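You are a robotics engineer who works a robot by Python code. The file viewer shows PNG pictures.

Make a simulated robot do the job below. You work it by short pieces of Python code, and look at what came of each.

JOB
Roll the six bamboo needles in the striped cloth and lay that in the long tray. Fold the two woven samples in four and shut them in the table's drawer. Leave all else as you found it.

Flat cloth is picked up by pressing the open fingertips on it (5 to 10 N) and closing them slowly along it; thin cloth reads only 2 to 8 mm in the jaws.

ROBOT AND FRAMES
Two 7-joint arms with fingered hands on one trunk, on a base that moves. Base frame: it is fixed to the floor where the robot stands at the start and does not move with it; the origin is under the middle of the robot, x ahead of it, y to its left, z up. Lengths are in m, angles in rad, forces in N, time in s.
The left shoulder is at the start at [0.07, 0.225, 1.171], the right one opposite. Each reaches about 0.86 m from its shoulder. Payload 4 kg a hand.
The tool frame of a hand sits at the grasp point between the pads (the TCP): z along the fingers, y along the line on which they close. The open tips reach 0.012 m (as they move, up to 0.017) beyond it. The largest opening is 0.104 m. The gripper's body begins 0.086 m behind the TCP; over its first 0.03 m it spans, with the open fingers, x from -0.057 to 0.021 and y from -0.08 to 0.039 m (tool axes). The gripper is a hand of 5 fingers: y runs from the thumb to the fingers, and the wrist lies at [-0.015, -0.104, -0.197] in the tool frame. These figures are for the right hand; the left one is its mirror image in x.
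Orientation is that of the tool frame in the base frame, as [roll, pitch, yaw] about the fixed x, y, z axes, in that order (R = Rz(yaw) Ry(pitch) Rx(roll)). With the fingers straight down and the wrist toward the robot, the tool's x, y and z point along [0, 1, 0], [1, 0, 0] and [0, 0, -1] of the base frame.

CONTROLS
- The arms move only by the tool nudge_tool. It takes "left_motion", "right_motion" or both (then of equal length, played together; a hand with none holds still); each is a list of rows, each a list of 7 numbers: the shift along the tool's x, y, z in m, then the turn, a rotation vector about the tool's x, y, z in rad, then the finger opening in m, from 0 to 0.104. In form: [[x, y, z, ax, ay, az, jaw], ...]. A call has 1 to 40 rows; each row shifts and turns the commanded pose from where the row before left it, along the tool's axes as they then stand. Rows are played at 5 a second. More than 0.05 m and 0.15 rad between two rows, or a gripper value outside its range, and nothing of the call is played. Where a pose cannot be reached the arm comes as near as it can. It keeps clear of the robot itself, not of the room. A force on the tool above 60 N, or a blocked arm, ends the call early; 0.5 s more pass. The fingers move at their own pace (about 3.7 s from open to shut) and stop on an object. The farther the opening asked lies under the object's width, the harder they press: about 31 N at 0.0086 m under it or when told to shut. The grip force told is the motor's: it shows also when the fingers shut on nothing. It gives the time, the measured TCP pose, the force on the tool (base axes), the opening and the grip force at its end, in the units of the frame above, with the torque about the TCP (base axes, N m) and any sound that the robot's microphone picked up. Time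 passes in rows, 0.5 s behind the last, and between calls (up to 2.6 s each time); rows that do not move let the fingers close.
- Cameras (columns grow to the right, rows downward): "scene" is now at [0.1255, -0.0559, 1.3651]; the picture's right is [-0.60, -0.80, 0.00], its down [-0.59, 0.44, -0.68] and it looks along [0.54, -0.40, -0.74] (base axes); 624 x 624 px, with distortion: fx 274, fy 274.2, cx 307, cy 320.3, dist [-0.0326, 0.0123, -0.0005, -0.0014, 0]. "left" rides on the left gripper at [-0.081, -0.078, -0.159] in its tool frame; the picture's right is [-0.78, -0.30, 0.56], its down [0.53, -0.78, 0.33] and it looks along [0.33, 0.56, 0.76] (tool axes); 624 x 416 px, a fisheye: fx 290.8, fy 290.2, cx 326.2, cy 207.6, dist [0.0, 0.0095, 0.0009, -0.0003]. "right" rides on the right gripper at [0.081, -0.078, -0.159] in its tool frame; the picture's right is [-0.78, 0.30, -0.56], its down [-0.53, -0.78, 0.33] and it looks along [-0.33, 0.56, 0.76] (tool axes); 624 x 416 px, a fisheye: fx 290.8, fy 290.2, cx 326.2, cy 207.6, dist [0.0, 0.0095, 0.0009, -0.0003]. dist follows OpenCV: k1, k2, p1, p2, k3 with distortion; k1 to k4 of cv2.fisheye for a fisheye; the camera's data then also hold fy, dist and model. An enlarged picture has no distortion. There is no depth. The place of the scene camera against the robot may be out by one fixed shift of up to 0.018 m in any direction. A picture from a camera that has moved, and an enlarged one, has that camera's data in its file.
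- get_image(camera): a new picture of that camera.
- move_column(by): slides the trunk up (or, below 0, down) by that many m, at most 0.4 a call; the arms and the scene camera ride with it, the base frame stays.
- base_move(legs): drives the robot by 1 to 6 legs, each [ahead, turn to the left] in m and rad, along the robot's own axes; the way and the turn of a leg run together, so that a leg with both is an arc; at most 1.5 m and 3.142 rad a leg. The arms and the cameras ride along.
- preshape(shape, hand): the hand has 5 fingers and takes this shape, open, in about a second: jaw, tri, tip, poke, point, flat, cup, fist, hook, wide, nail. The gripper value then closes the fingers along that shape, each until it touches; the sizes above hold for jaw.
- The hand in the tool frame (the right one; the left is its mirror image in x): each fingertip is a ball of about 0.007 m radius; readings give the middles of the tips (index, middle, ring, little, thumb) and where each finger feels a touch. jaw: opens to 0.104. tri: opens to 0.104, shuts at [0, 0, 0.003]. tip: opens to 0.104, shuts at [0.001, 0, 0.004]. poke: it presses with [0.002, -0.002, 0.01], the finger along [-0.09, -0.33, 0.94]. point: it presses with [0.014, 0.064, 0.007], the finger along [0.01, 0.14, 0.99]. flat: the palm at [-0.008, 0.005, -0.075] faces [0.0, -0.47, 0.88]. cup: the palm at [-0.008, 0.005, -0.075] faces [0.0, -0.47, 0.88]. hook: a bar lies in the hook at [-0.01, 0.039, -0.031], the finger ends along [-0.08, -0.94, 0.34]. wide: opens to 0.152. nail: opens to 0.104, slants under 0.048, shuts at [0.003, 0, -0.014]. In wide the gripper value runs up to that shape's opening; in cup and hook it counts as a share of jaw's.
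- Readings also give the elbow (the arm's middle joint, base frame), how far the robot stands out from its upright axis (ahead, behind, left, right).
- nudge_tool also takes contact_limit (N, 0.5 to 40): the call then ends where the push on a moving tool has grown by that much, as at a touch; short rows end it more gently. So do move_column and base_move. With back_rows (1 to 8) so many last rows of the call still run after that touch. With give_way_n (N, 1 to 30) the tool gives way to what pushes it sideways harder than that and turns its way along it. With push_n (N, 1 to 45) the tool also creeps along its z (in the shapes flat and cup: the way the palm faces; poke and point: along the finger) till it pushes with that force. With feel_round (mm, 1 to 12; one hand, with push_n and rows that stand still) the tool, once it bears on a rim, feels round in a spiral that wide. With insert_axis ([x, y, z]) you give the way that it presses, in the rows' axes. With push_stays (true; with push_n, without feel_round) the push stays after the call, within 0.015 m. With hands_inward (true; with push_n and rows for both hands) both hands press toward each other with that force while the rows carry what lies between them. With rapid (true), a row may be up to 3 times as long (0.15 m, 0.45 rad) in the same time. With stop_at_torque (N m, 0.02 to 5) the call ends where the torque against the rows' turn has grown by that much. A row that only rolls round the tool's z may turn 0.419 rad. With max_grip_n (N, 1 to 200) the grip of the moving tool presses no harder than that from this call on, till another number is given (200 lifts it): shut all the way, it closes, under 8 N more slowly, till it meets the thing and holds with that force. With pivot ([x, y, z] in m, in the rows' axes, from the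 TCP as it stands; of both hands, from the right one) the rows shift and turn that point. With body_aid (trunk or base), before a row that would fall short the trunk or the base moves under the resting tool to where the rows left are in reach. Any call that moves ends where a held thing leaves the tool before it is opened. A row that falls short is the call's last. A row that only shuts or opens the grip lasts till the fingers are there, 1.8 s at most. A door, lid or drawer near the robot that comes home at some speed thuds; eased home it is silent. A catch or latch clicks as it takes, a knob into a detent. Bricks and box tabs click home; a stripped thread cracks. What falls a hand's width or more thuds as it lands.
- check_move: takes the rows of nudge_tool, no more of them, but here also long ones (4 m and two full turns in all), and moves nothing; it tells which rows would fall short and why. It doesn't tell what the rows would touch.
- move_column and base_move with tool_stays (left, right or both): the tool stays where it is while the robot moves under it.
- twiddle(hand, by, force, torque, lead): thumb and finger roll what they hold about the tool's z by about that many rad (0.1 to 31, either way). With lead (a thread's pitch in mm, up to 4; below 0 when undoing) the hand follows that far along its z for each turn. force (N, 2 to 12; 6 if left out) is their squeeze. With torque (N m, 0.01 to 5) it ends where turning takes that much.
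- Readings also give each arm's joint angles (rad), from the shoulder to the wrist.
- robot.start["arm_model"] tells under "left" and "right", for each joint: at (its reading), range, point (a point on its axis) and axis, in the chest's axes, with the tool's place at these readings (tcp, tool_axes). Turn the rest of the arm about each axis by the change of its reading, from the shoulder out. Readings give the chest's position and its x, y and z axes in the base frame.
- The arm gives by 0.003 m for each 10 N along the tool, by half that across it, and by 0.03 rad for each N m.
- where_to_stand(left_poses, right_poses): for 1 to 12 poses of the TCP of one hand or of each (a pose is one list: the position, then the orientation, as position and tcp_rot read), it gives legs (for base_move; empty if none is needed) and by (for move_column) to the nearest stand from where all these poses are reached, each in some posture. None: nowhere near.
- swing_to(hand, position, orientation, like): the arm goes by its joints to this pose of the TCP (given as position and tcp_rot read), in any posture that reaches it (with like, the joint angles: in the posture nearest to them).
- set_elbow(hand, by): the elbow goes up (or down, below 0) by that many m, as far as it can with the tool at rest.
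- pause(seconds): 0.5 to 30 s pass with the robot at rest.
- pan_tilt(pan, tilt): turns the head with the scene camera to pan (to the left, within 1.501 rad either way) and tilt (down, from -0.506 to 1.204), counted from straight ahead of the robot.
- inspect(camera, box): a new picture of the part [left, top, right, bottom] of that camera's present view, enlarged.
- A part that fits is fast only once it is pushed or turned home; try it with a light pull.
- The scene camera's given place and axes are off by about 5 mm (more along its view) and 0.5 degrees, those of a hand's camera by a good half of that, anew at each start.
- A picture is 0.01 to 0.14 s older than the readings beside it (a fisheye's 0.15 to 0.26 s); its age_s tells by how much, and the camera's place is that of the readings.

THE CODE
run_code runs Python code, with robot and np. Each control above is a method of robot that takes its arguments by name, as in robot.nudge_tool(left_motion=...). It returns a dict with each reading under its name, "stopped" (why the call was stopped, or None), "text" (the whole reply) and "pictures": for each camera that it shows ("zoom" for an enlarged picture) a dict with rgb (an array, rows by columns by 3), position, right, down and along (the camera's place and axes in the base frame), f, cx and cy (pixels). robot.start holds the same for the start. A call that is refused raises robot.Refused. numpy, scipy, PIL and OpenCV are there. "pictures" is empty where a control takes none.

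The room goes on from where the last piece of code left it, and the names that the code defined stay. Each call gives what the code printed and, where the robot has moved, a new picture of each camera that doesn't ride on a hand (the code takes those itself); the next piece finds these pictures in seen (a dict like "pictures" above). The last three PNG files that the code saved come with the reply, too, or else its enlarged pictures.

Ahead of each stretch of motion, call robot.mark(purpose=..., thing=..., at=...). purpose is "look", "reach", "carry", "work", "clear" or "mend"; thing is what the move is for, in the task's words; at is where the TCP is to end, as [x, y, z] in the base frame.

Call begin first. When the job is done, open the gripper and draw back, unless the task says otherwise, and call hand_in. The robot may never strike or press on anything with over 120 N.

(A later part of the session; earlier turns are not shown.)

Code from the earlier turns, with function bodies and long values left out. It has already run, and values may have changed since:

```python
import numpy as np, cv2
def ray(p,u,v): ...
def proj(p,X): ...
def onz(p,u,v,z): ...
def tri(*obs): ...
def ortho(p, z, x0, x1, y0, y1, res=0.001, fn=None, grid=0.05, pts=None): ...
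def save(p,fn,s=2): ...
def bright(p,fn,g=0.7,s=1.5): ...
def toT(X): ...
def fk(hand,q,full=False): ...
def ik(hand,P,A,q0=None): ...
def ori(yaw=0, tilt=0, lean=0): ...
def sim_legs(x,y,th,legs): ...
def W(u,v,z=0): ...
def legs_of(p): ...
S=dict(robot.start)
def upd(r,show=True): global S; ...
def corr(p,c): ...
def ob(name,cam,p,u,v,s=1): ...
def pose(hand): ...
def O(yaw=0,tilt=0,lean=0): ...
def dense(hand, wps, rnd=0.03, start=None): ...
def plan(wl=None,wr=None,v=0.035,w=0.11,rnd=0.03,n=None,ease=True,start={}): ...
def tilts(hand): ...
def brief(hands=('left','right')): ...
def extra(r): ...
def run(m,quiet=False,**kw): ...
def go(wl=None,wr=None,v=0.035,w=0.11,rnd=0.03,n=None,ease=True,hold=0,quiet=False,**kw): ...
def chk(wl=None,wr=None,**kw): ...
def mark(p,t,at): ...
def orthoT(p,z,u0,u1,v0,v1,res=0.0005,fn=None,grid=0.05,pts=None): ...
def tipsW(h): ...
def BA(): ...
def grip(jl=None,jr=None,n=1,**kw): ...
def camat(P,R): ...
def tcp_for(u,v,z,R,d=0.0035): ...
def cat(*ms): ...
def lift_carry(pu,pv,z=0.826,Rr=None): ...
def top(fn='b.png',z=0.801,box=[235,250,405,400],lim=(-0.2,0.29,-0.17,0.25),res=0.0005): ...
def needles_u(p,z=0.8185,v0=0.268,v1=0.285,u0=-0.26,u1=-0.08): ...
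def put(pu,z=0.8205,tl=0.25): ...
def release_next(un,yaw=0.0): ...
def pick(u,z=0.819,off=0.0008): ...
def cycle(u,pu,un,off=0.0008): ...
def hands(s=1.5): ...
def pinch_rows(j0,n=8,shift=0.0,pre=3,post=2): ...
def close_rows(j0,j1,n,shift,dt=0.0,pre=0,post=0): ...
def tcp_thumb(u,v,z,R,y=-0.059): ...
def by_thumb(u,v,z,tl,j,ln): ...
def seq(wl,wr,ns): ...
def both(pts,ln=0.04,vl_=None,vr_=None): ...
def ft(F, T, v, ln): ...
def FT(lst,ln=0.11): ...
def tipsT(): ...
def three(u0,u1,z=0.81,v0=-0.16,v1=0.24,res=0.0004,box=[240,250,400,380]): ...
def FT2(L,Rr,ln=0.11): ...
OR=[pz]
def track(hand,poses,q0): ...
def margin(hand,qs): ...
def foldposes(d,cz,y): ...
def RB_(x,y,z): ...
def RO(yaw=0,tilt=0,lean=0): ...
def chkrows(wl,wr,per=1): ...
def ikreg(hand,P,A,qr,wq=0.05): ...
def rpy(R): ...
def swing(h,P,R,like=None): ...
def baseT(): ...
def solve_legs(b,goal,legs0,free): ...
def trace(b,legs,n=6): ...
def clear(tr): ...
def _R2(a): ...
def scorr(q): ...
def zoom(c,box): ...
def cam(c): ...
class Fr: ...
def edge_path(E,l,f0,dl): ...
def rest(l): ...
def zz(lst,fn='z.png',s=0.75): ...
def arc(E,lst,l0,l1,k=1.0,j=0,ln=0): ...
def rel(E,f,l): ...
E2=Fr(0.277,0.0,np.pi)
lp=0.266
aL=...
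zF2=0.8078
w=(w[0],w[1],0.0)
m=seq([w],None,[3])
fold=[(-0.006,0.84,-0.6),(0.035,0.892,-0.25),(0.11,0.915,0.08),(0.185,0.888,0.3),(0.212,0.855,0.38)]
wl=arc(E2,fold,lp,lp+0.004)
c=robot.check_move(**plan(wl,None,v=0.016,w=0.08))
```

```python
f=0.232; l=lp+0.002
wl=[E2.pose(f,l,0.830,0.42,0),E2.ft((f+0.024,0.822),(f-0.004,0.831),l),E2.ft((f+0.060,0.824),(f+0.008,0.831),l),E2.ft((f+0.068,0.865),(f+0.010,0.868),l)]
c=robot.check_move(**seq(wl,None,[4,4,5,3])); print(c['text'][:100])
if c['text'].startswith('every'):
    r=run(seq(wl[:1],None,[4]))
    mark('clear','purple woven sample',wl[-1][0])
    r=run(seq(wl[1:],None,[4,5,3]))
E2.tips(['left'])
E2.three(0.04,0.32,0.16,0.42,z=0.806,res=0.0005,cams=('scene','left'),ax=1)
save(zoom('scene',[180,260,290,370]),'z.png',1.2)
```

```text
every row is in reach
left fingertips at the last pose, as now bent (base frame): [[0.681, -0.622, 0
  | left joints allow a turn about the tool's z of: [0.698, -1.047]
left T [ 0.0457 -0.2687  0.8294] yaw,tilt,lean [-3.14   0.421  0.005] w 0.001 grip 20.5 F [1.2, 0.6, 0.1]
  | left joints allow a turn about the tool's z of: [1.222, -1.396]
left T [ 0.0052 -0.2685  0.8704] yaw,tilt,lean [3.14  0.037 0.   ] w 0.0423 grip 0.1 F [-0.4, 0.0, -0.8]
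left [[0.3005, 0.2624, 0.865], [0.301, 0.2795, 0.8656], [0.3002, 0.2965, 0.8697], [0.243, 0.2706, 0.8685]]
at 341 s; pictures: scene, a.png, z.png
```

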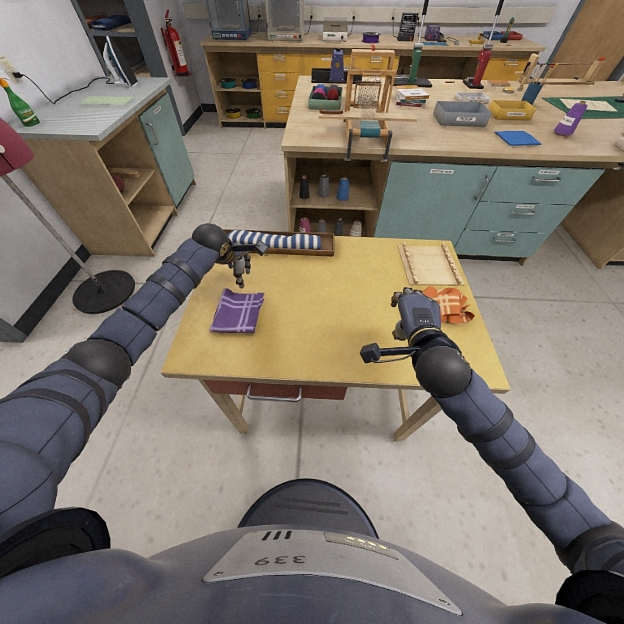

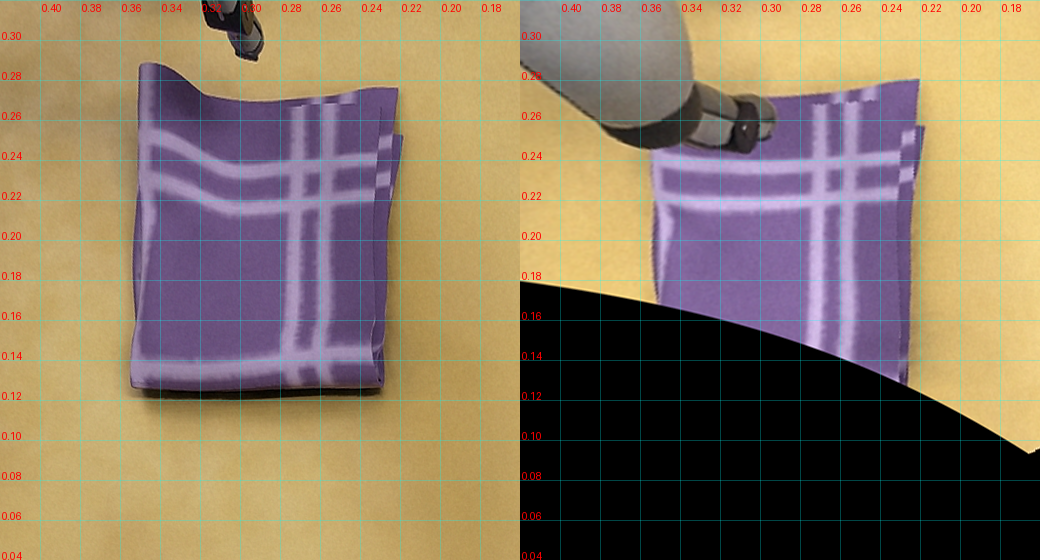

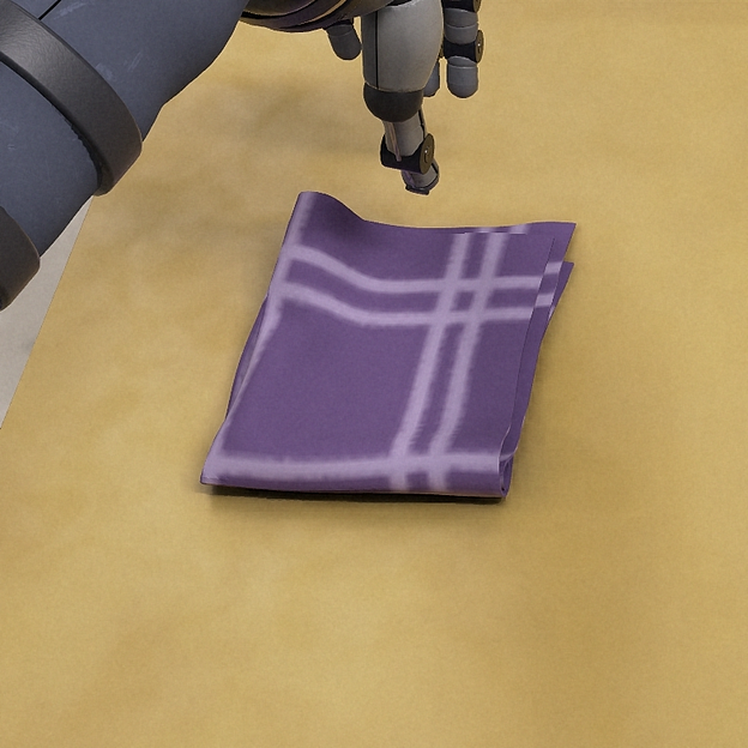

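```python
def tri2(obs,s=1.5):
    A=np.zeros((3,3)); bb=np.zeros(3); L=[]
    for p,x,y in obs:
        d=np.array(ray(p,x/s,y/s)).reshape(-1)[-3:]; d=d/np.linalg.norm(d); o=np.array(p['position']); M=np.eye(3)-np.outer(d,d); A+=M; bb+=M@o; L.append((o,M))
    X=np.linalg.solve(A,bb); return X,[round(float(np.linalg.norm(M@(X-o))),4) for o,M in L]
print(ray(OR[0],100,100))
for n,obs in {'A':[(OR[0],705,435),(OR[1],255,617)],'A2':[(OR[0],730,443),(OR[1],255,617)],'B':[(OR[0],207,351),(OR[1],553,232),(OR[2],732,470)],'C':[(OR[0],203,390),(OR[1],680,243),(OR[2],778,578)],'D':[(OR[0],113,595),(OR[1],495,252),(OR[2],698,400)],'fold':[(OR[0],380,335),(OR[1],598,337),(OR[2],620,565)]}.items():
    X,e=tri2(obs); print(n,toT(X).round(4),E2.to(X).round(4),e)
I=zz([('right',[290,230,430,370]),('left',[554,30,624,110])])
```

```text
(array([ 0.3025, -0.225 ,  1.4376]), array([ 0.7144,  0.2757, -0.6432]))
A [0.0465 0.2254 0.8401] [ 0.2305 -0.2254  0.8401] [0.0002, 0.0002]
A2 [0.0466 0.2214 0.8393] [ 0.2304 -0.2214  0.8393] [0.004, 0.004]
B [0.0574 0.374  0.8536] [ 0.2196 -0.374   0.8536] [0.0041, 0.0022, 0.0031]
C [0.0706 0.394  0.8252] [ 0.2064 -0.394   0.8252] [0.0028, 0.0036, 0.0008]
D [-0.0043  0.4013  0.813 ] [ 0.2813 -0.4013  0.813 ] [0.0007, 0.0017, 0.0022]
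fold [0.0831 0.3376 0.8409] [ 0.1939 -0.3376  0.8409] [0.0039, 0.0027, 0.002]
at 341 s; pictures: z.png
```

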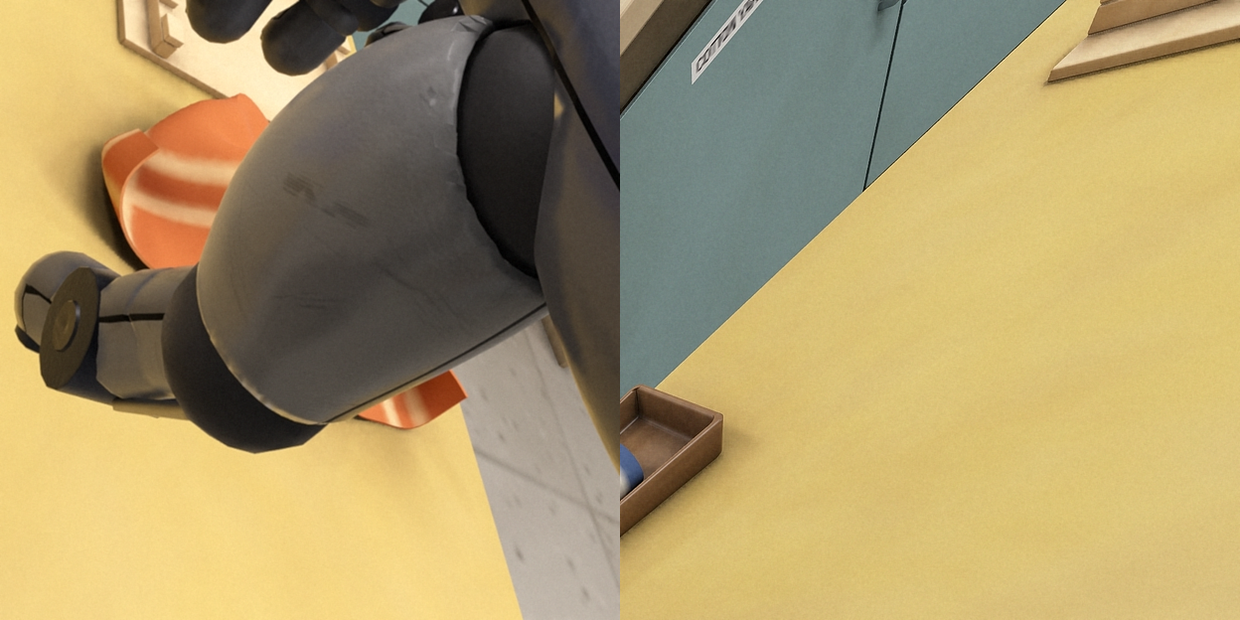

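```python
goal=np.array([0.63,0.28,np.pi])
def relp(u,v,z,yaw,t,j,ln=0):
    # pose given in table frame for the goal stand, mapped to the present stand
    d=_R2(-goal[2])@(np.array([u,v])-goal[:2]); return (RB_(d[0],d[1],z),RO(yaw-goal[2],t,ln),j)
PL=[relp(0.08,0.15,0.95,np.pi/2+0.3,-0.35,0.03),relp(0.04,0.22,0.826,np.pi/2,-0.35,0.0),relp(0.08,0.2,0.95,np.pi*0.75,-0.2,0),relp(0.12,0.17,1.12,np.pi,-0.2,0),relp(0.02,0.19,1.08,np.pi,-0.2,0),relp(0.22,0.19,0.95,np.pi,-0.1,0),relp(0.12,0.19,0.83,np.pi,0.4,0)]
PR=[relp(0.09,0.45,0.95,1.5*np.pi-0.3,-0.35,0.03),relp(0.055,0.372,0.838,1.5*np.pi,-0.35,0.0),relp(0.08,0.39,0.95,np.pi*1.25,-0.2,0),relp(0.12,0.40,1.12,np.pi,-0.2,0),relp(0.02,0.42,1.08,np.pi,-0.2,0),relp(0.22,0.42,0.95,np.pi,-0.1,0),relp(0.12,0.42,0.83,np.pi,0.4,0)]
chkrows(PL[:4],PR[:4])
chkrows([PL[3]]+PL[4:],[PR[3]]+PR[4:])
P2=[relp(0.17,0.43,0.87,1.5*np.pi,-0.6,0.04),relp(0.17,0.445,0.80,1.5*np.pi,-0.8,0.0),relp(0.17,0.33,0.91,1.5*np.pi,0,0),relp(0.17,0.22,0.83,1.5*np.pi,0.4,0)]
chkrows(None,P2)
print(S['left_joint angles'],S['right_joint angles'],S['chest position'])
```

```text
every row is in reach
every row is in reach
every row is in reach
[0.794, 0.452, -0.665, 1.204, 0.501, -1.136, 0.454] [0.173, 0.529, -0.613, 2.217, -0.264, -1.18, 0.852] [1.4135, -0.5377, 1.2493]
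at 341 s; pictures: scene
```

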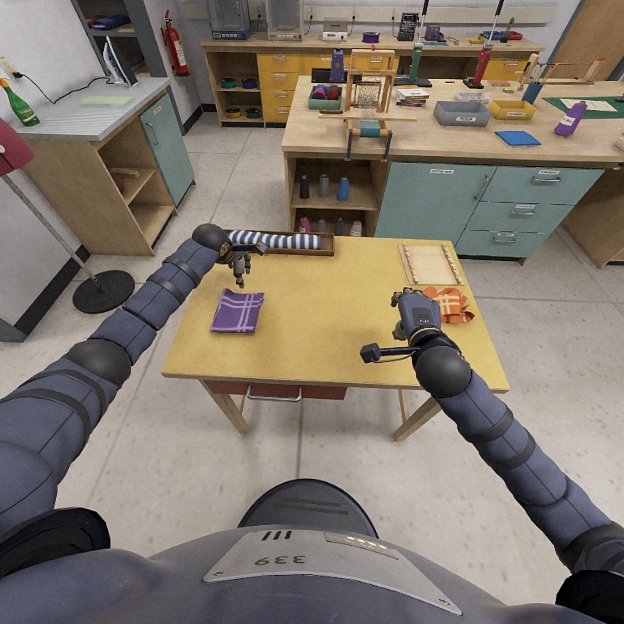

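```python
p=cam('scene'); print('foot',toT(onz(p,400,440,0.0)),toT(onz(p,244,433,0.0)))
goal=np.array([0.635,0.28,np.pi])
PL[0]=relp(0.08,0.14,0.95,np.pi/2+0.2,-0.35,0.03); PR[0]=relp(0.09,0.46,0.95,1.5*np.pi-0.2,-0.35,0.03)
c=robot.check_move(**plan(PL[:1],PR[:1],w=0.13)); print(c['text'][:100])
mark('reach','orange woven sample',W(0.08,0.14,0.95))
if c['text'].startswith('every'):
    r=go(PL[:1],PR[:1],w=0.13)
    print(S['left_elbow'],S['right_elbow'],S['stands out'])
    b=baseT()
    legs=solve_legs(b,goal,[[0.0,-1.4],[0.26,0],[0.08,1.44]],[(0,1),(1,0),(2,1)])
    print(legs); tr=trace(b,legs); print(np.c_[tr,clear(tr)].round(2)[2::3])
    if min(S['left_elbow'][2],S['right_elbow'][2])>0.93:
        r=upd(robot.base_move(legs=legs)); print(r['stopped'],baseT())
        a,b_=hands(1.5)
        pz=zoom('scene',E2.box(0.12,0.33,-0.45,-0.18,0.82)); OR.append(pz); save(pz,'z.png',1.5)
```

```text
foot [0.2219 0.3897 0.    ] [ 0.2264 -0.3895  0.    ]
every row is in reach
left fingertips at the last pose, as now bent (base frame): [[0.849, -0.525, 0
  | left joints allow a turn about the tool's z of: [2.269, -2.443]
  | right joints allow a turn about the tool's z of: [0.524, -2.269]
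left T [ 0.1422 -0.1684  0.9504] yaw,tilt,lean [ 1.725 -0.355  0.   ] w 0.0308 grip 0.0 F [-1.0, -0.1, 0.2]
right T [0.1663 0.1509 0.95  ] yaw,tilt,lean [-1.813 -0.351  0.002] w 0.0318 grip 0.1 F [-0.3, 0.5, -1.1]
[1.079, -0.886, 1.045] [1.281, -0.023, 1.116] [0.62, 0.27, 0.49, 0.55]
[[0.0, -1.4745491587279627], [0.28274066572689666, 0.0], [0.08, 1.5175417245577607]]
[[ 0.7  -0.05  2.36  0.42]
 [ 0.7  -0.05  1.62  0.42]
 [ 0.7   0.09  1.62  0.42]
 [ 0.69  0.23  1.62  0.41]
 [ 0.67  0.27  2.38  0.39]
 [ 0.63  0.28  3.14  0.36]]
None [0.6164 0.2842 3.1876]
at 354 s; pictures: scene, h.png, z.png
```

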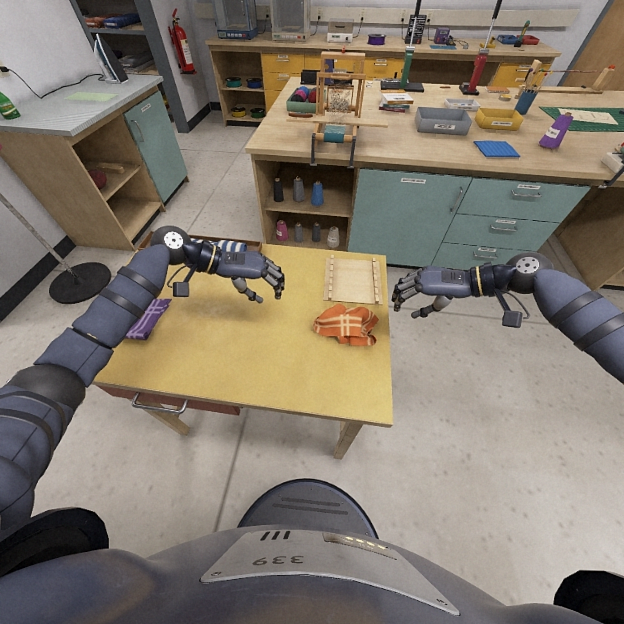

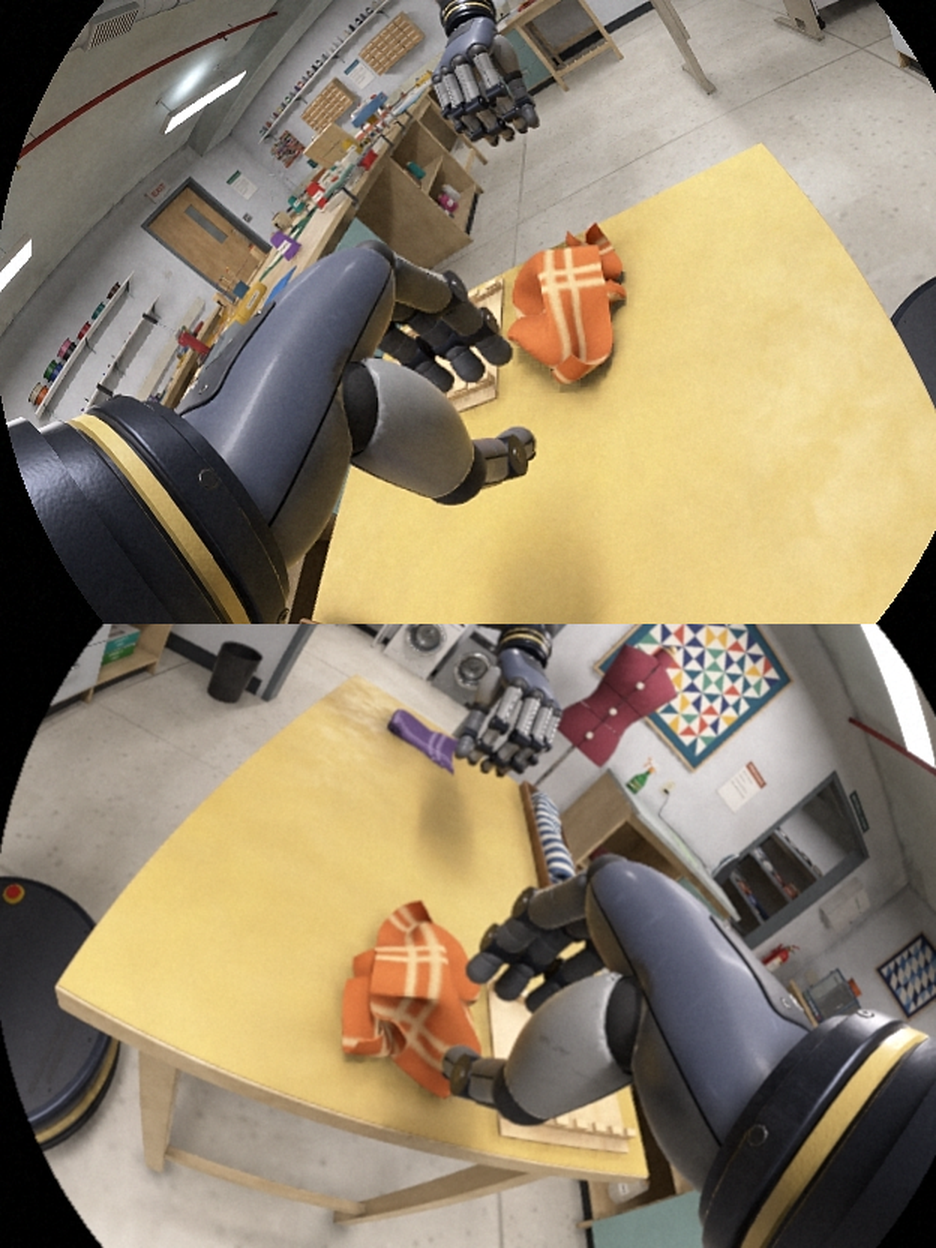

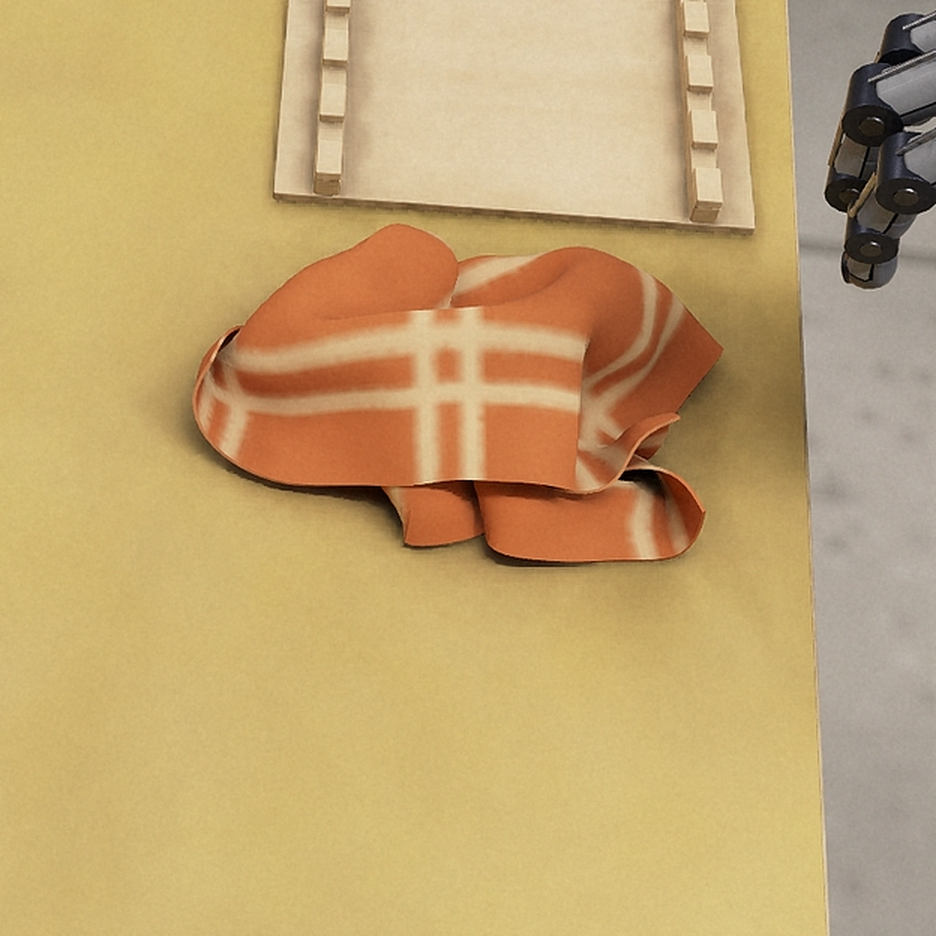

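```python
pl=zoom('left',[315,135,445,265]); pr=zoom('right',[205,175,345,315])
save(pl,'a.png',1.5); save(pr,'b.png',1.5)
print(pl['rgb'].shape,pr['rgb'].shape)
```

```text
(624, 624, 3) (624, 624, 3)
at 354 s; pictures: a.png, b.png
```

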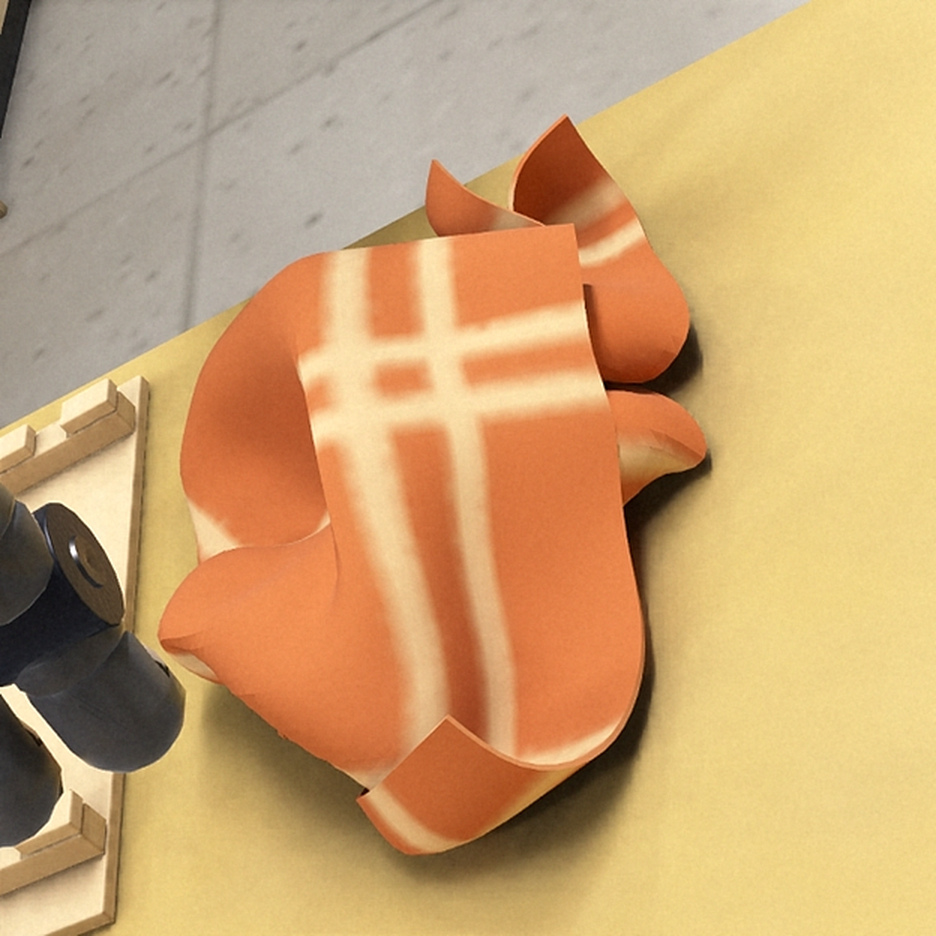

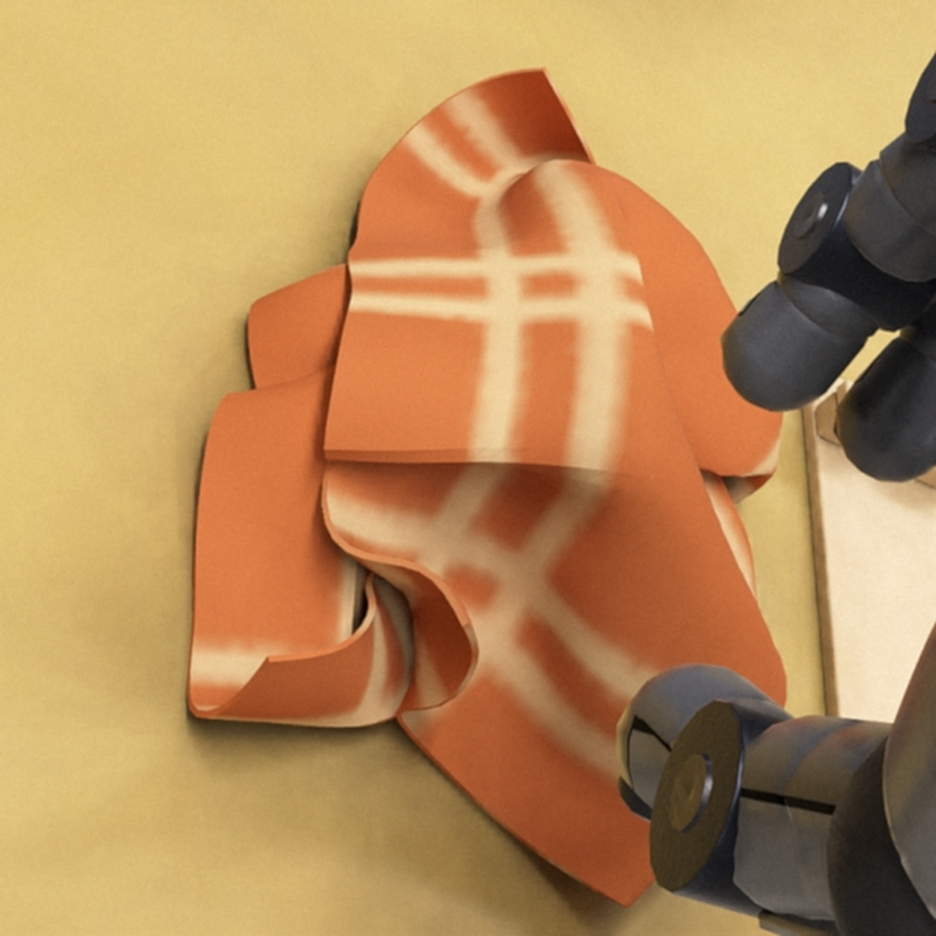

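```python
def tri2(obs,s=1.5):
    A=np.zeros((3,3)); bb=np.zeros(3); L=[]
    for p,x,y in obs:
        o,d=ray(p,x/s,y/s); d=d/np.linalg.norm(d); M=np.eye(3)-np.outer(d,d); A+=M; bb+=M@o; L.append((o,M))
    X=np.linalg.solve(A,bb); return X,[round(float(np.linalg.norm(M@(X-o))),4) for o,M in L]
ps=OR[3]
for n,obs in {'A':[(pl,448,716),(pr,544,69),(ps,241,326)],'B':[(pl,434,160),(pr,468,624),(ps,679,417)],'C':[(pl,566,115),(pr,268,658),(ps,704,513)],'fold':[(pl,574,225),(pr,325,457),(ps,577,487)],'D':[(pr,625,905),(ps,723,349)]}.items():
    X,e=tri2(obs); print(n,toT(X).round(4),e, toT(tri2(obs[:2])[0]).round(4))
def curve(p1,pts1,p2,pts2):
    P2=np.array(pts2,float); t=np.linspace(0,len(P2)-1,200); D=np.stack([np.interp(t,range(len(P2)),P2[:,i]) for i in range(2)],1)
    for x,y in pts1:
        R=[tri2([(p1,x,y),(p2,a,b)]) for a,b in D]; k=int(np.argmin([sum(e) for X,e in R])); print((x,y),toT(R[k][0]).round(4),R[k][1],k)
print('A hem'); curve(pl,[(490,750),(530,765),(580,762),(625,715),(641,640)],ps,[(241,326),(215,342),(198,375),(193,410),(210,448),(250,478),(300,485)])
print('A side'); curve(pl,[(400,760),(358,797)],OR[1],[(255,617),(235,627),(217,635)])
print('B hem'); curve(pr,[(450,590),(420,565),(375,562),(335,540)],ps,[(679,417),(660,418),(640,438),(625,468),(605,489),(577,489)])
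print('B side'); curve(pr,[(478,655),(462,690),(430,708)],OR[2],[(732,470),(700,490),(675,520),(660,550)])
print('C side'); curve(pr,[(310,655),(350,642),(372,610)],ps,[(704,513),(692,488),(665,470),(635,468)])
```

```text
A [0.0406 0.2282 0.8428] [0.0038, 0.005, 0.0084] [0.0437 0.2266 0.8398]
B [0.0475 0.3785 0.8444] [0.0022, 0.002, 0.0026] [0.0475 0.3809 0.845 ]
C [0.075  0.3888 0.8318] [0.0025, 0.002, 0.0025] [0.0748 0.391  0.8325]
fold [0.0733 0.3478 0.8332] [0.0019, 0.0023, 0.0028] [0.0736 0.3505 0.8334]
D [-0.0099  0.3992  0.8073] [0.0007, 0.0007] [-0.0099  0.3992  0.8073]
A hem
(490, 750) [0.05   0.2174 0.8388] [0.0, 0.0] 67
(530, 765) [0.0538 0.217  0.8323] [0.0001, 0.0001] 86
(580, 762) [0.0601 0.2191 0.8262] [0.0001, 0.0001] 110
(625, 715) [0.0701 0.2237 0.8284] [0.0, 0.0] 130
(641, 640) [0.0809 0.2247 0.8436] [0.0001, 0.0001] 131
A side
(400, 760) [0.0209 0.238  0.8208] [0.0, 0.0] 55
(358, 797) [0.0052 0.2411 0.8111] [0.0, 0.0] 168
B hem
(450, 590) [0.0473 0.3677 0.8335] [0.0, 0.0] 65
(420, 565) [0.0531 0.3642 0.8324] [0.0, 0.0] 90
(375, 562) [0.0582 0.3614 0.8249] [0.0, 0.0] 123
(335, 540) [0.0641 0.3563 0.8203] [0.0005, 0.0005] 159
B side
(478, 655) [0.0433 0.3821 0.8388] [0.0002, 0.0002] 0
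(462, 690) [0.0399 0.3822 0.8282] [0.0, 0.0] 45
(430, 708) [0.04   0.3804 0.8171] [0.0, 0.0] 106
C side
(310, 655) [0.0678 0.3851 0.8274] [0.0, 0.0] 38
(350, 642) [0.0611 0.3799 0.827 ] [0.0, 0.0] 94
(372, 610) [0.0592 0.3741 0.8292] [0.0, 0.0] 134
at 354 s; pictures: none, as the robot has not moved
```

```python
RA=O(np.pi/2,-0.2,0.15); RBk=O(1.5*np.pi-0.12,-0.3,-0.15)
gA=W(0.043,0.220,0.829); gB=W(0.047,0.379,0.837)
wl=[(gA+np.array([0,0,0.06]),RA,0.028),(gA+np.array([0,0,0.026]),RA,0.028)]
wr=[(gB+np.array([0,0,0.06]),RBk,0.022),(gB+np.array([0,0,0.022]),RBk,0.022)]
c=robot.check_move(**plan(wl,wr,v=0.02)); print(c['text'][:100])
mark('reach','orange woven sample',gA)
if c['text'].startswith('every'):
    r=go(wl,wr,v=0.02,rnd=0.02)
for h in ('left','right'): print(h,[toT(x).round(4).tolist() for x in tipsW(h)[[0,1,2,4]]])
pl=zoom('left',[270,190,410,330]); pr=zoom('right',[240,190,380,330]); ps=zoom('scene',E2.box(0.12,0.33,-0.45,-0.18,0.82))
save(pl,'a.png',1.5); save(pr,'b.png',1.5); save(ps,'z.png',1.5)
```

```text
every row is in reach
left fingertips at the last pose, as now bent (base frame): [[0.824, -0.133, 0
  | left joints allow a turn about the tool's z of: [1.92, -2.094]
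  | right joints allow a turn about the tool's z of: [0.349, -2.269]
left T [0.0429 0.2209 0.8546] yaw,tilt,lean [ 1.568 -0.202  0.149] w 0.029 grip 0.0 F [-0.2, -0.1, 1.6]
right T [0.0467 0.3791 0.8587] yaw,tilt,lean [-1.69  -0.297 -0.147] w 0.0231 grip 0.1 F [0.8, 0.3, 0.2]
left [[0.048, 0.2421, 0.8537], [0.0321, 0.2426, 0.8567], [0.0173, 0.2412, 0.8623], [0.0421, 0.1993, 0.8473]]
right [[0.0502, 0.3599, 0.8592], [0.034, 0.3618, 0.8617], [0.018, 0.3641, 0.8682], [0.048, 0.3968, 0.8509]]
at 356 s; pictures: scene, a.png, b.png, z.png
```

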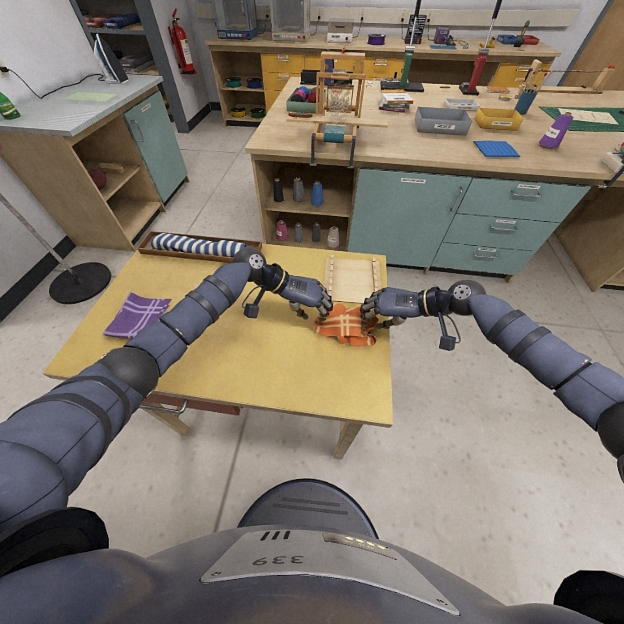

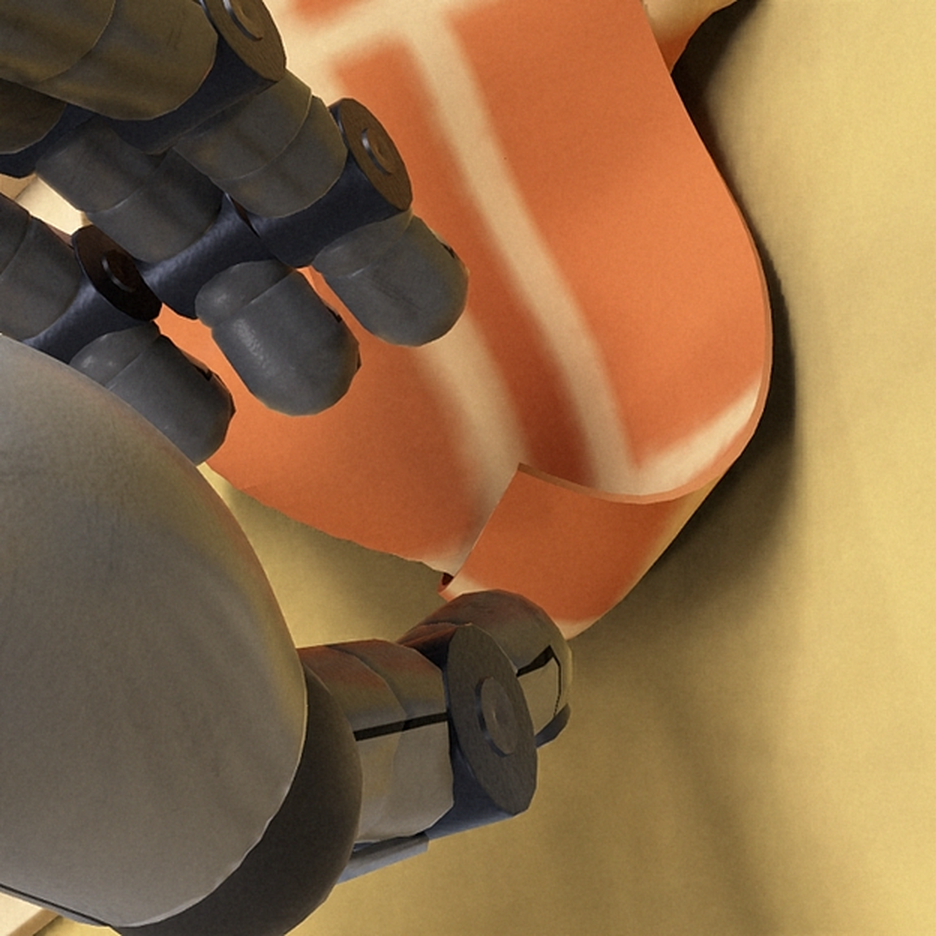

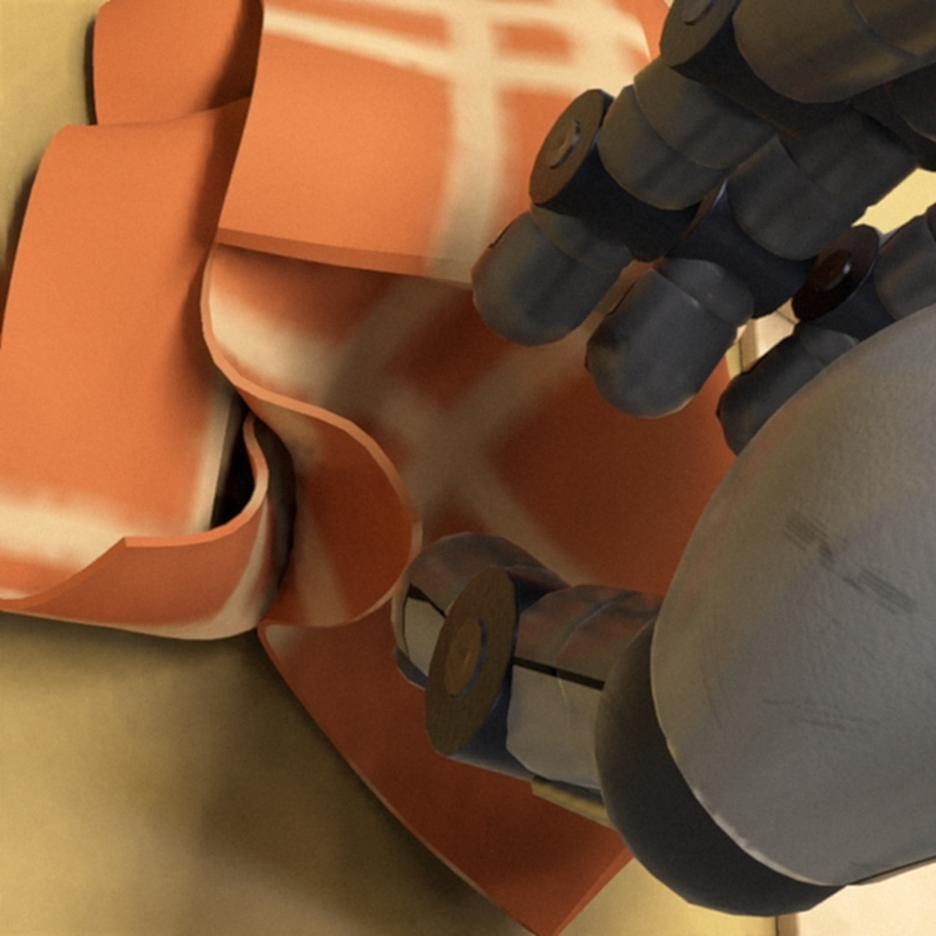

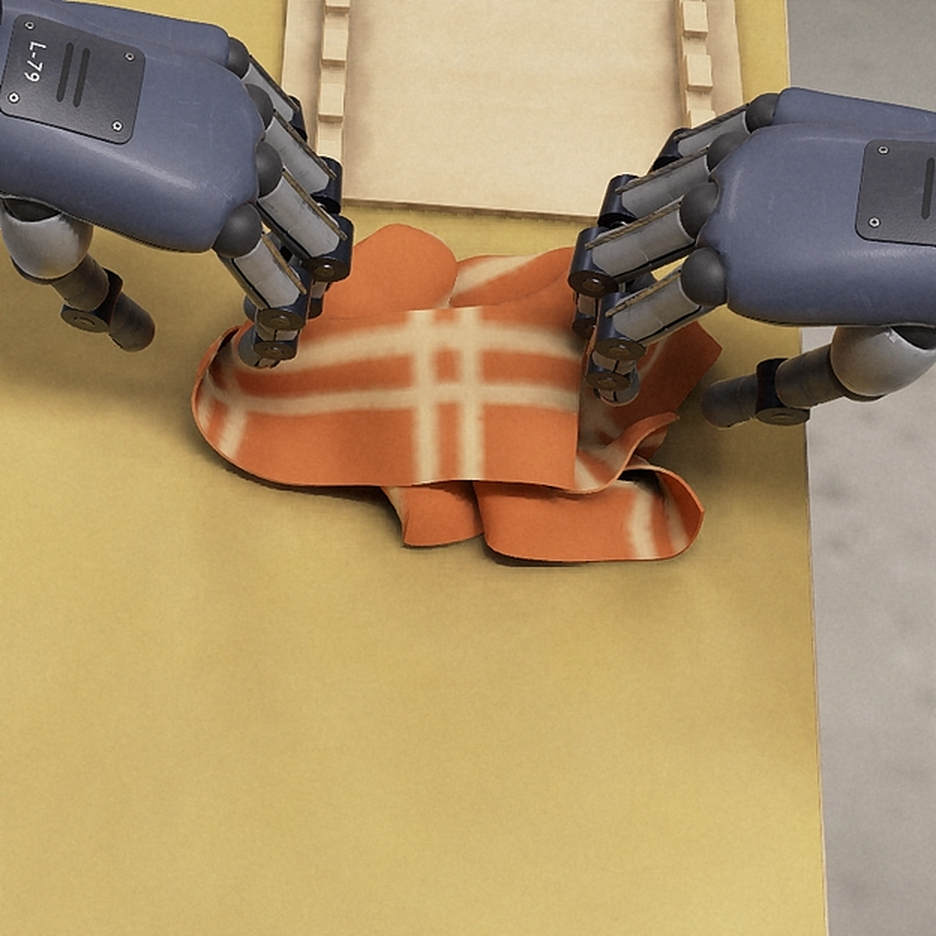

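```python
for h in ('left','right'):
    t=tipsW(h); print(h,[(np.array(proj(ps,t[i])).ravel()[:2]*1.5).round(0) for i in (0,4)], [(np.array(proj(pl if h=='left' else pr,t[i])).ravel()[:2]*1.5).round(0) for i in (0,1,4)])
print('A',[ (toT(x).round(4),e) for x,e in [tri2([(pl,520,464),(ps,238,327)]),tri2([(pl,520,464),(OR[0],705,435)]),tri2([(pl,520,464),(OR[1],255,617)])]])
print('B',[ (toT(x).round(4),e) for x,e in [tri2([(pr,418,525),(ps,679,417)]),tri2([(pr,418,525),(OR[0],207,351)]),tri2([(pr,418,525),(OR[1],553,232)])]])
print('C',[ (toT(x).round(4),e) for x,e in [tri2([(pr,124,540),(ps,704,513)])]])
print('A hem'); curve(pl,[(580,490),(640,500),(700,482),(750,440),(770,360)],ps,[(241,326),(215,342),(198,375),(193,410),(210,448),(250,478),(300,485)])
print('A side'); curve(pl,[(480,530),(441,592)],OR[0],[(705,435),(695,490),(680,545)])
print('B hem'); curve(pr,[(395,475),(345,425),(290,402),(240,385),(210,340)],ps,[(679,417),(660,418),(640,438),(625,468),(605,489),(577,489)])
print('B side'); curve(pr,[(410,570),(380,605),(330,625)],OR[2],[(732,470),(700,490),(675,520),(660,550)])
print('C side'); curve(pr,[(190,538),(240,520),(262,475),(250,420)],ps,[(704,513),(692,488),(665,470),(635,468)])
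```

```text
left [array([274., 353.]), array([147., 336.])] [array([427., 304.]), array([314., 368.]), array([515., 684.])]
right [array([637., 390.]), array([747., 413.])] [array([528., 298.]), array([642., 369.]), array([464., 631.])]
A [(array([0.0384, 0.2285, 0.842 ]), [0.0066, 0.0066]), (array([0.0458, 0.2253, 0.8412]), [0.0004, 0.0004]), (array([0.044 , 0.2274, 0.8383]), [0.0004, 0.0004])]
B [(array([0.0438, 0.3775, 0.8375]), [0.0005, 0.0005]), (array([0.0585, 0.3838, 0.8512]), [0.0054, 0.0054]), (array([0.0486, 0.3818, 0.8432]), [0.0004, 0.0004])]
C [(array([0.0726, 0.388 , 0.8253]), [0.0007, 0.0007])]
A hem
(580, 490) [0.0527 0.2178 0.8418] [0.0001, 0.0001] 68
(640, 500) [0.0552 0.2174 0.8345] [0.0, 0.0] 86
(700, 482) [0.0601 0.2184 0.8294] [0.0001, 0.0001] 105
(750, 440) [0.0651 0.2227 0.8242] [0.0, 0.0] 125
(770, 360) [0.0729 0.227  0.8284] [0.0, 0.0] 138
A side
(480, 530) [0.0333 0.2264 0.8347] [0.0, 0.0] 80
(441, 592) [0.017  0.2302 0.8239] [0.0001, 0.0001] 195
B hem
(395, 475) [0.045  0.3694 0.8328] [0.0, 0.0] 57
(345, 425) [0.0517 0.3649 0.8307] [0.0, 0.0] 89
(290, 402) [0.057  0.3625 0.8263] [0.0, 0.0] 115
(240, 385) [0.0602 0.3587 0.8198] [0.0, 0.0] 146
(210, 340) [0.062  0.3508 0.8152] [0.0007, 0.0007] 187
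B side
(410, 570) [0.0426 0.3815 0.8347] [0.0, 0.0] 21
(380, 605) [0.0397 0.3816 0.8264] [0.0, 0.0] 56
(330, 625) [0.0394 0.3809 0.8171] [0.0, 0.0] 103
C side
(190, 538) [0.0665 0.3853 0.8265] [0.0, 0.0] 43
(240, 520) [0.0607 0.3803 0.8264] [0.0, 0.0] 94
(262, 475) [0.0617 0.3767 0.8304] [0.0, 0.0] 115
(250, 420) [0.0707 0.3785 0.84  ] [0.0, 0.0] 86
at 356 s; pictures: none, as the robot has not moved
```

```python
gA=W(0.044,0.220,0.829); gB=W(0.0475,0.378,0.835)
wl=[(gA,RA,0.028),(gA,RA,0.0)]; wr=[(gB,RBk,0.025),(gB,RBk,0.0)]
m=seq(wl,wr,[4,6])
for k in m: m[k]+=[[0,0,0,0,0,0,0.0]]*3
r=run(m,max_grip_n=20)
for h in ('left','right'): print(h,[toT(x).round(4).tolist() for x in tipsW(h)[[0,1,2,4]]])
I=zz([('left',[270,190,410,330]),('right',[240,190,380,330]),('scene',E2.box(0.15,0.30,-0.43,-0.19,0.82)),('left',[340,60,480,200])])
```

```text
| left_mean force: [-0.36, -1.86, 0.84]
  | right_mean force: [0.03, 0.65, 0.56]
  | left joints allow a turn about the tool's z of: [1.745, -2.094]
  | right joints allow a turn about the tool's z of: [0.349, -2.269]
left T [0.0442 0.2197 0.8301] yaw,tilt,lean [ 1.568 -0.202  0.149] w 0.0038 grip 20.6 F [-0.5, -1.5, 0.0]
right T [0.0474 0.3784 0.8352] yaw,tilt,lean [-1.692 -0.308 -0.151] w 0.0003 grip 20.5 F [0.0, 0.6, 0.6]
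left [[0.0505, 0.231, 0.827], [0.0329, 0.2278, 0.8302], [0.0177, 0.2252, 0.8349], [0.0461, 0.2191, 0.8299]]
right [[0.0543, 0.3687, 0.8332], [0.0358, 0.3729, 0.8358], [0.0195, 0.3799, 0.8403], [0.0503, 0.3786, 0.8348]]
at 361 s; pictures: scene, z.png
```

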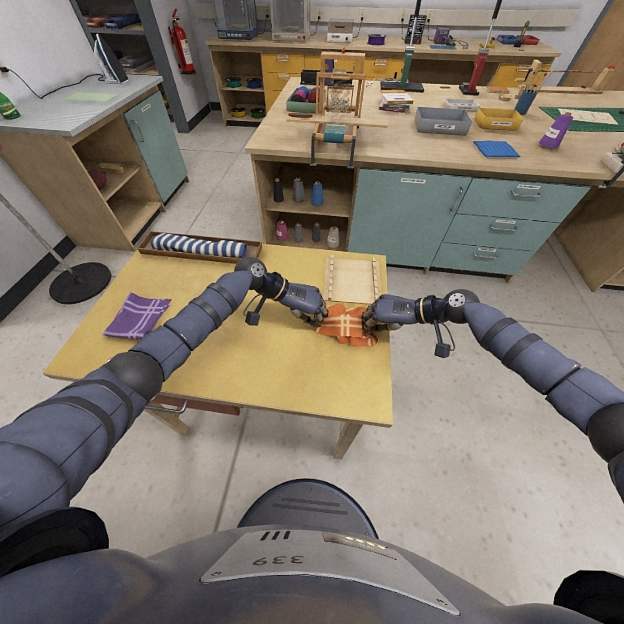

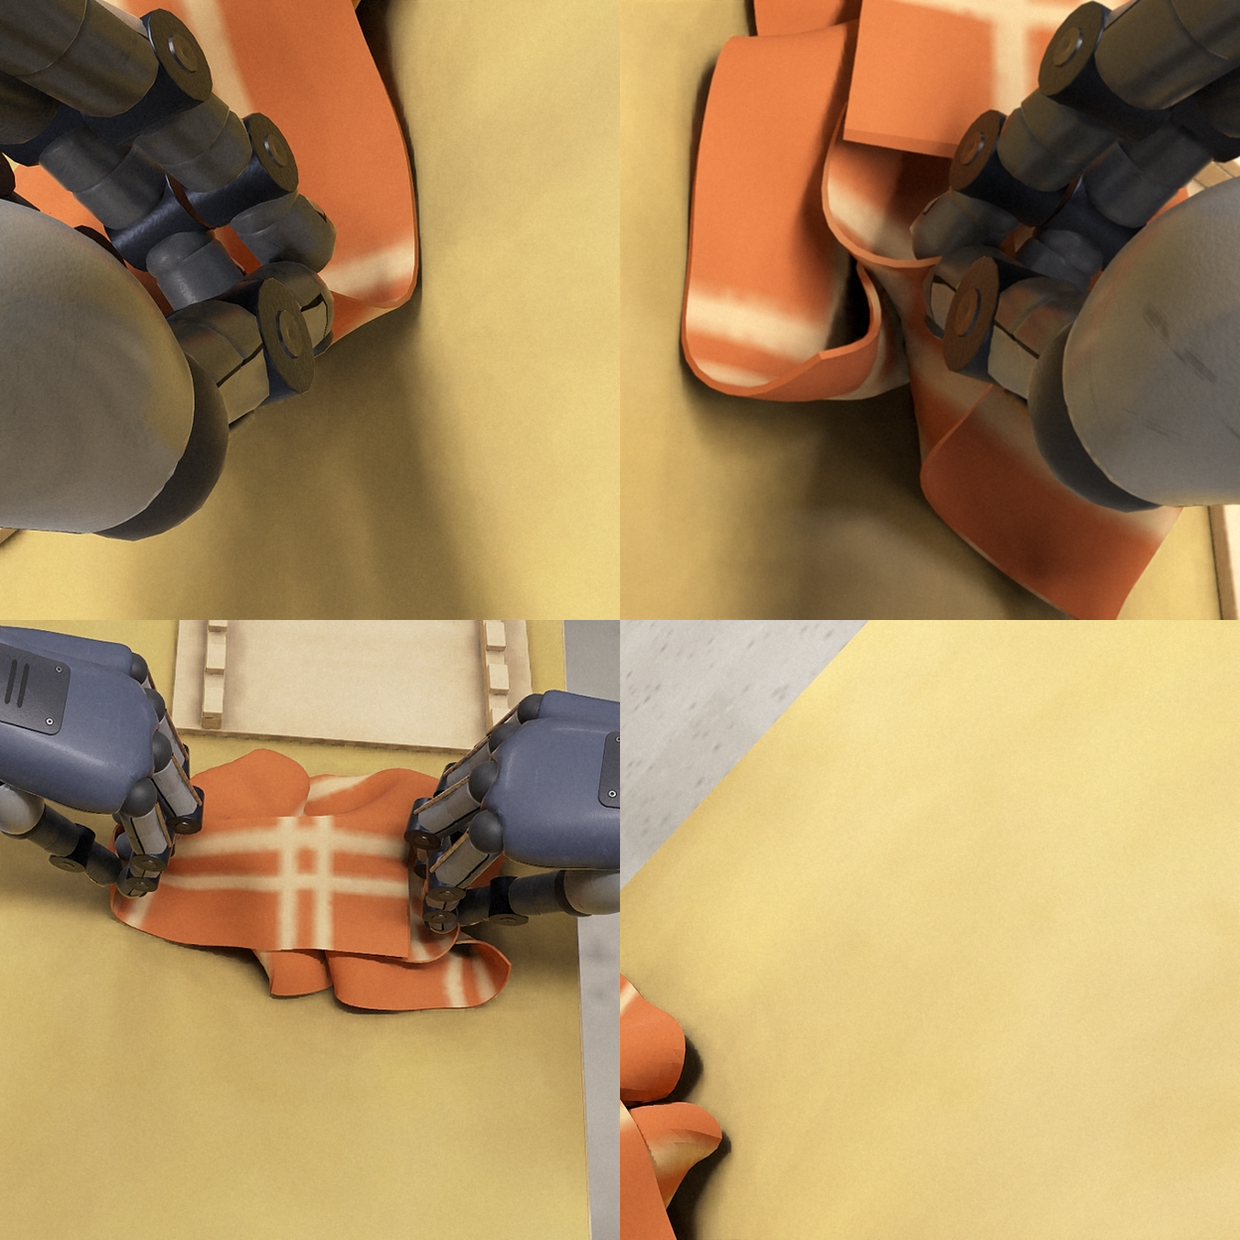

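```python
wl=[(W(0.048,0.214,0.86),O(np.pi/2+0.15,-0.2,0.12),0),(W(0.07,0.19,0.93),O(np.pi*0.72,-0.2,0.05),0)]
wr=[(W(0.052,0.379,0.865),O(1.5*np.pi-0.25,-0.28,-0.12),0),(W(0.07,0.39,0.93),O(np.pi*1.28,-0.2,-0.05),0)]
c=robot.check_move(**plan(wl,wr,v=0.014,w=0.09)); print(c['text'][:100])
mark('work','orange woven sample',W(0.12,0.19,1.12))
if c['text'].startswith('every'):
    r=go(wl,wr,v=0.014,w=0.09,rnd=0.02)
a,b_=hands(1.5)
save(zoom('scene',[270,230,430,390]),'z.png',1.5)
```

```text
every row is in reach
left fingertips at the last pose, as now bent (base frame): [[0.835, -0.175, 0
  | left joints allow a turn about the tool's z of: [2.967, -1.92]
  | right joints allow a turn about the tool's z of: [2.618, -3.142]
left T [0.0696 0.1896 0.93  ] yaw,tilt,lean [ 2.264 -0.2    0.051] w 0.0038 grip 20.0 F [0.8, 0.1, 0.4]
right T [0.07   0.3902 0.9301] yaw,tilt,lean [-2.263 -0.198 -0.058] w 0.0 grip 19.9 F [-0.7, -0.6, -1.2]
at 364 s; pictures: scene, h.png, z.png
```

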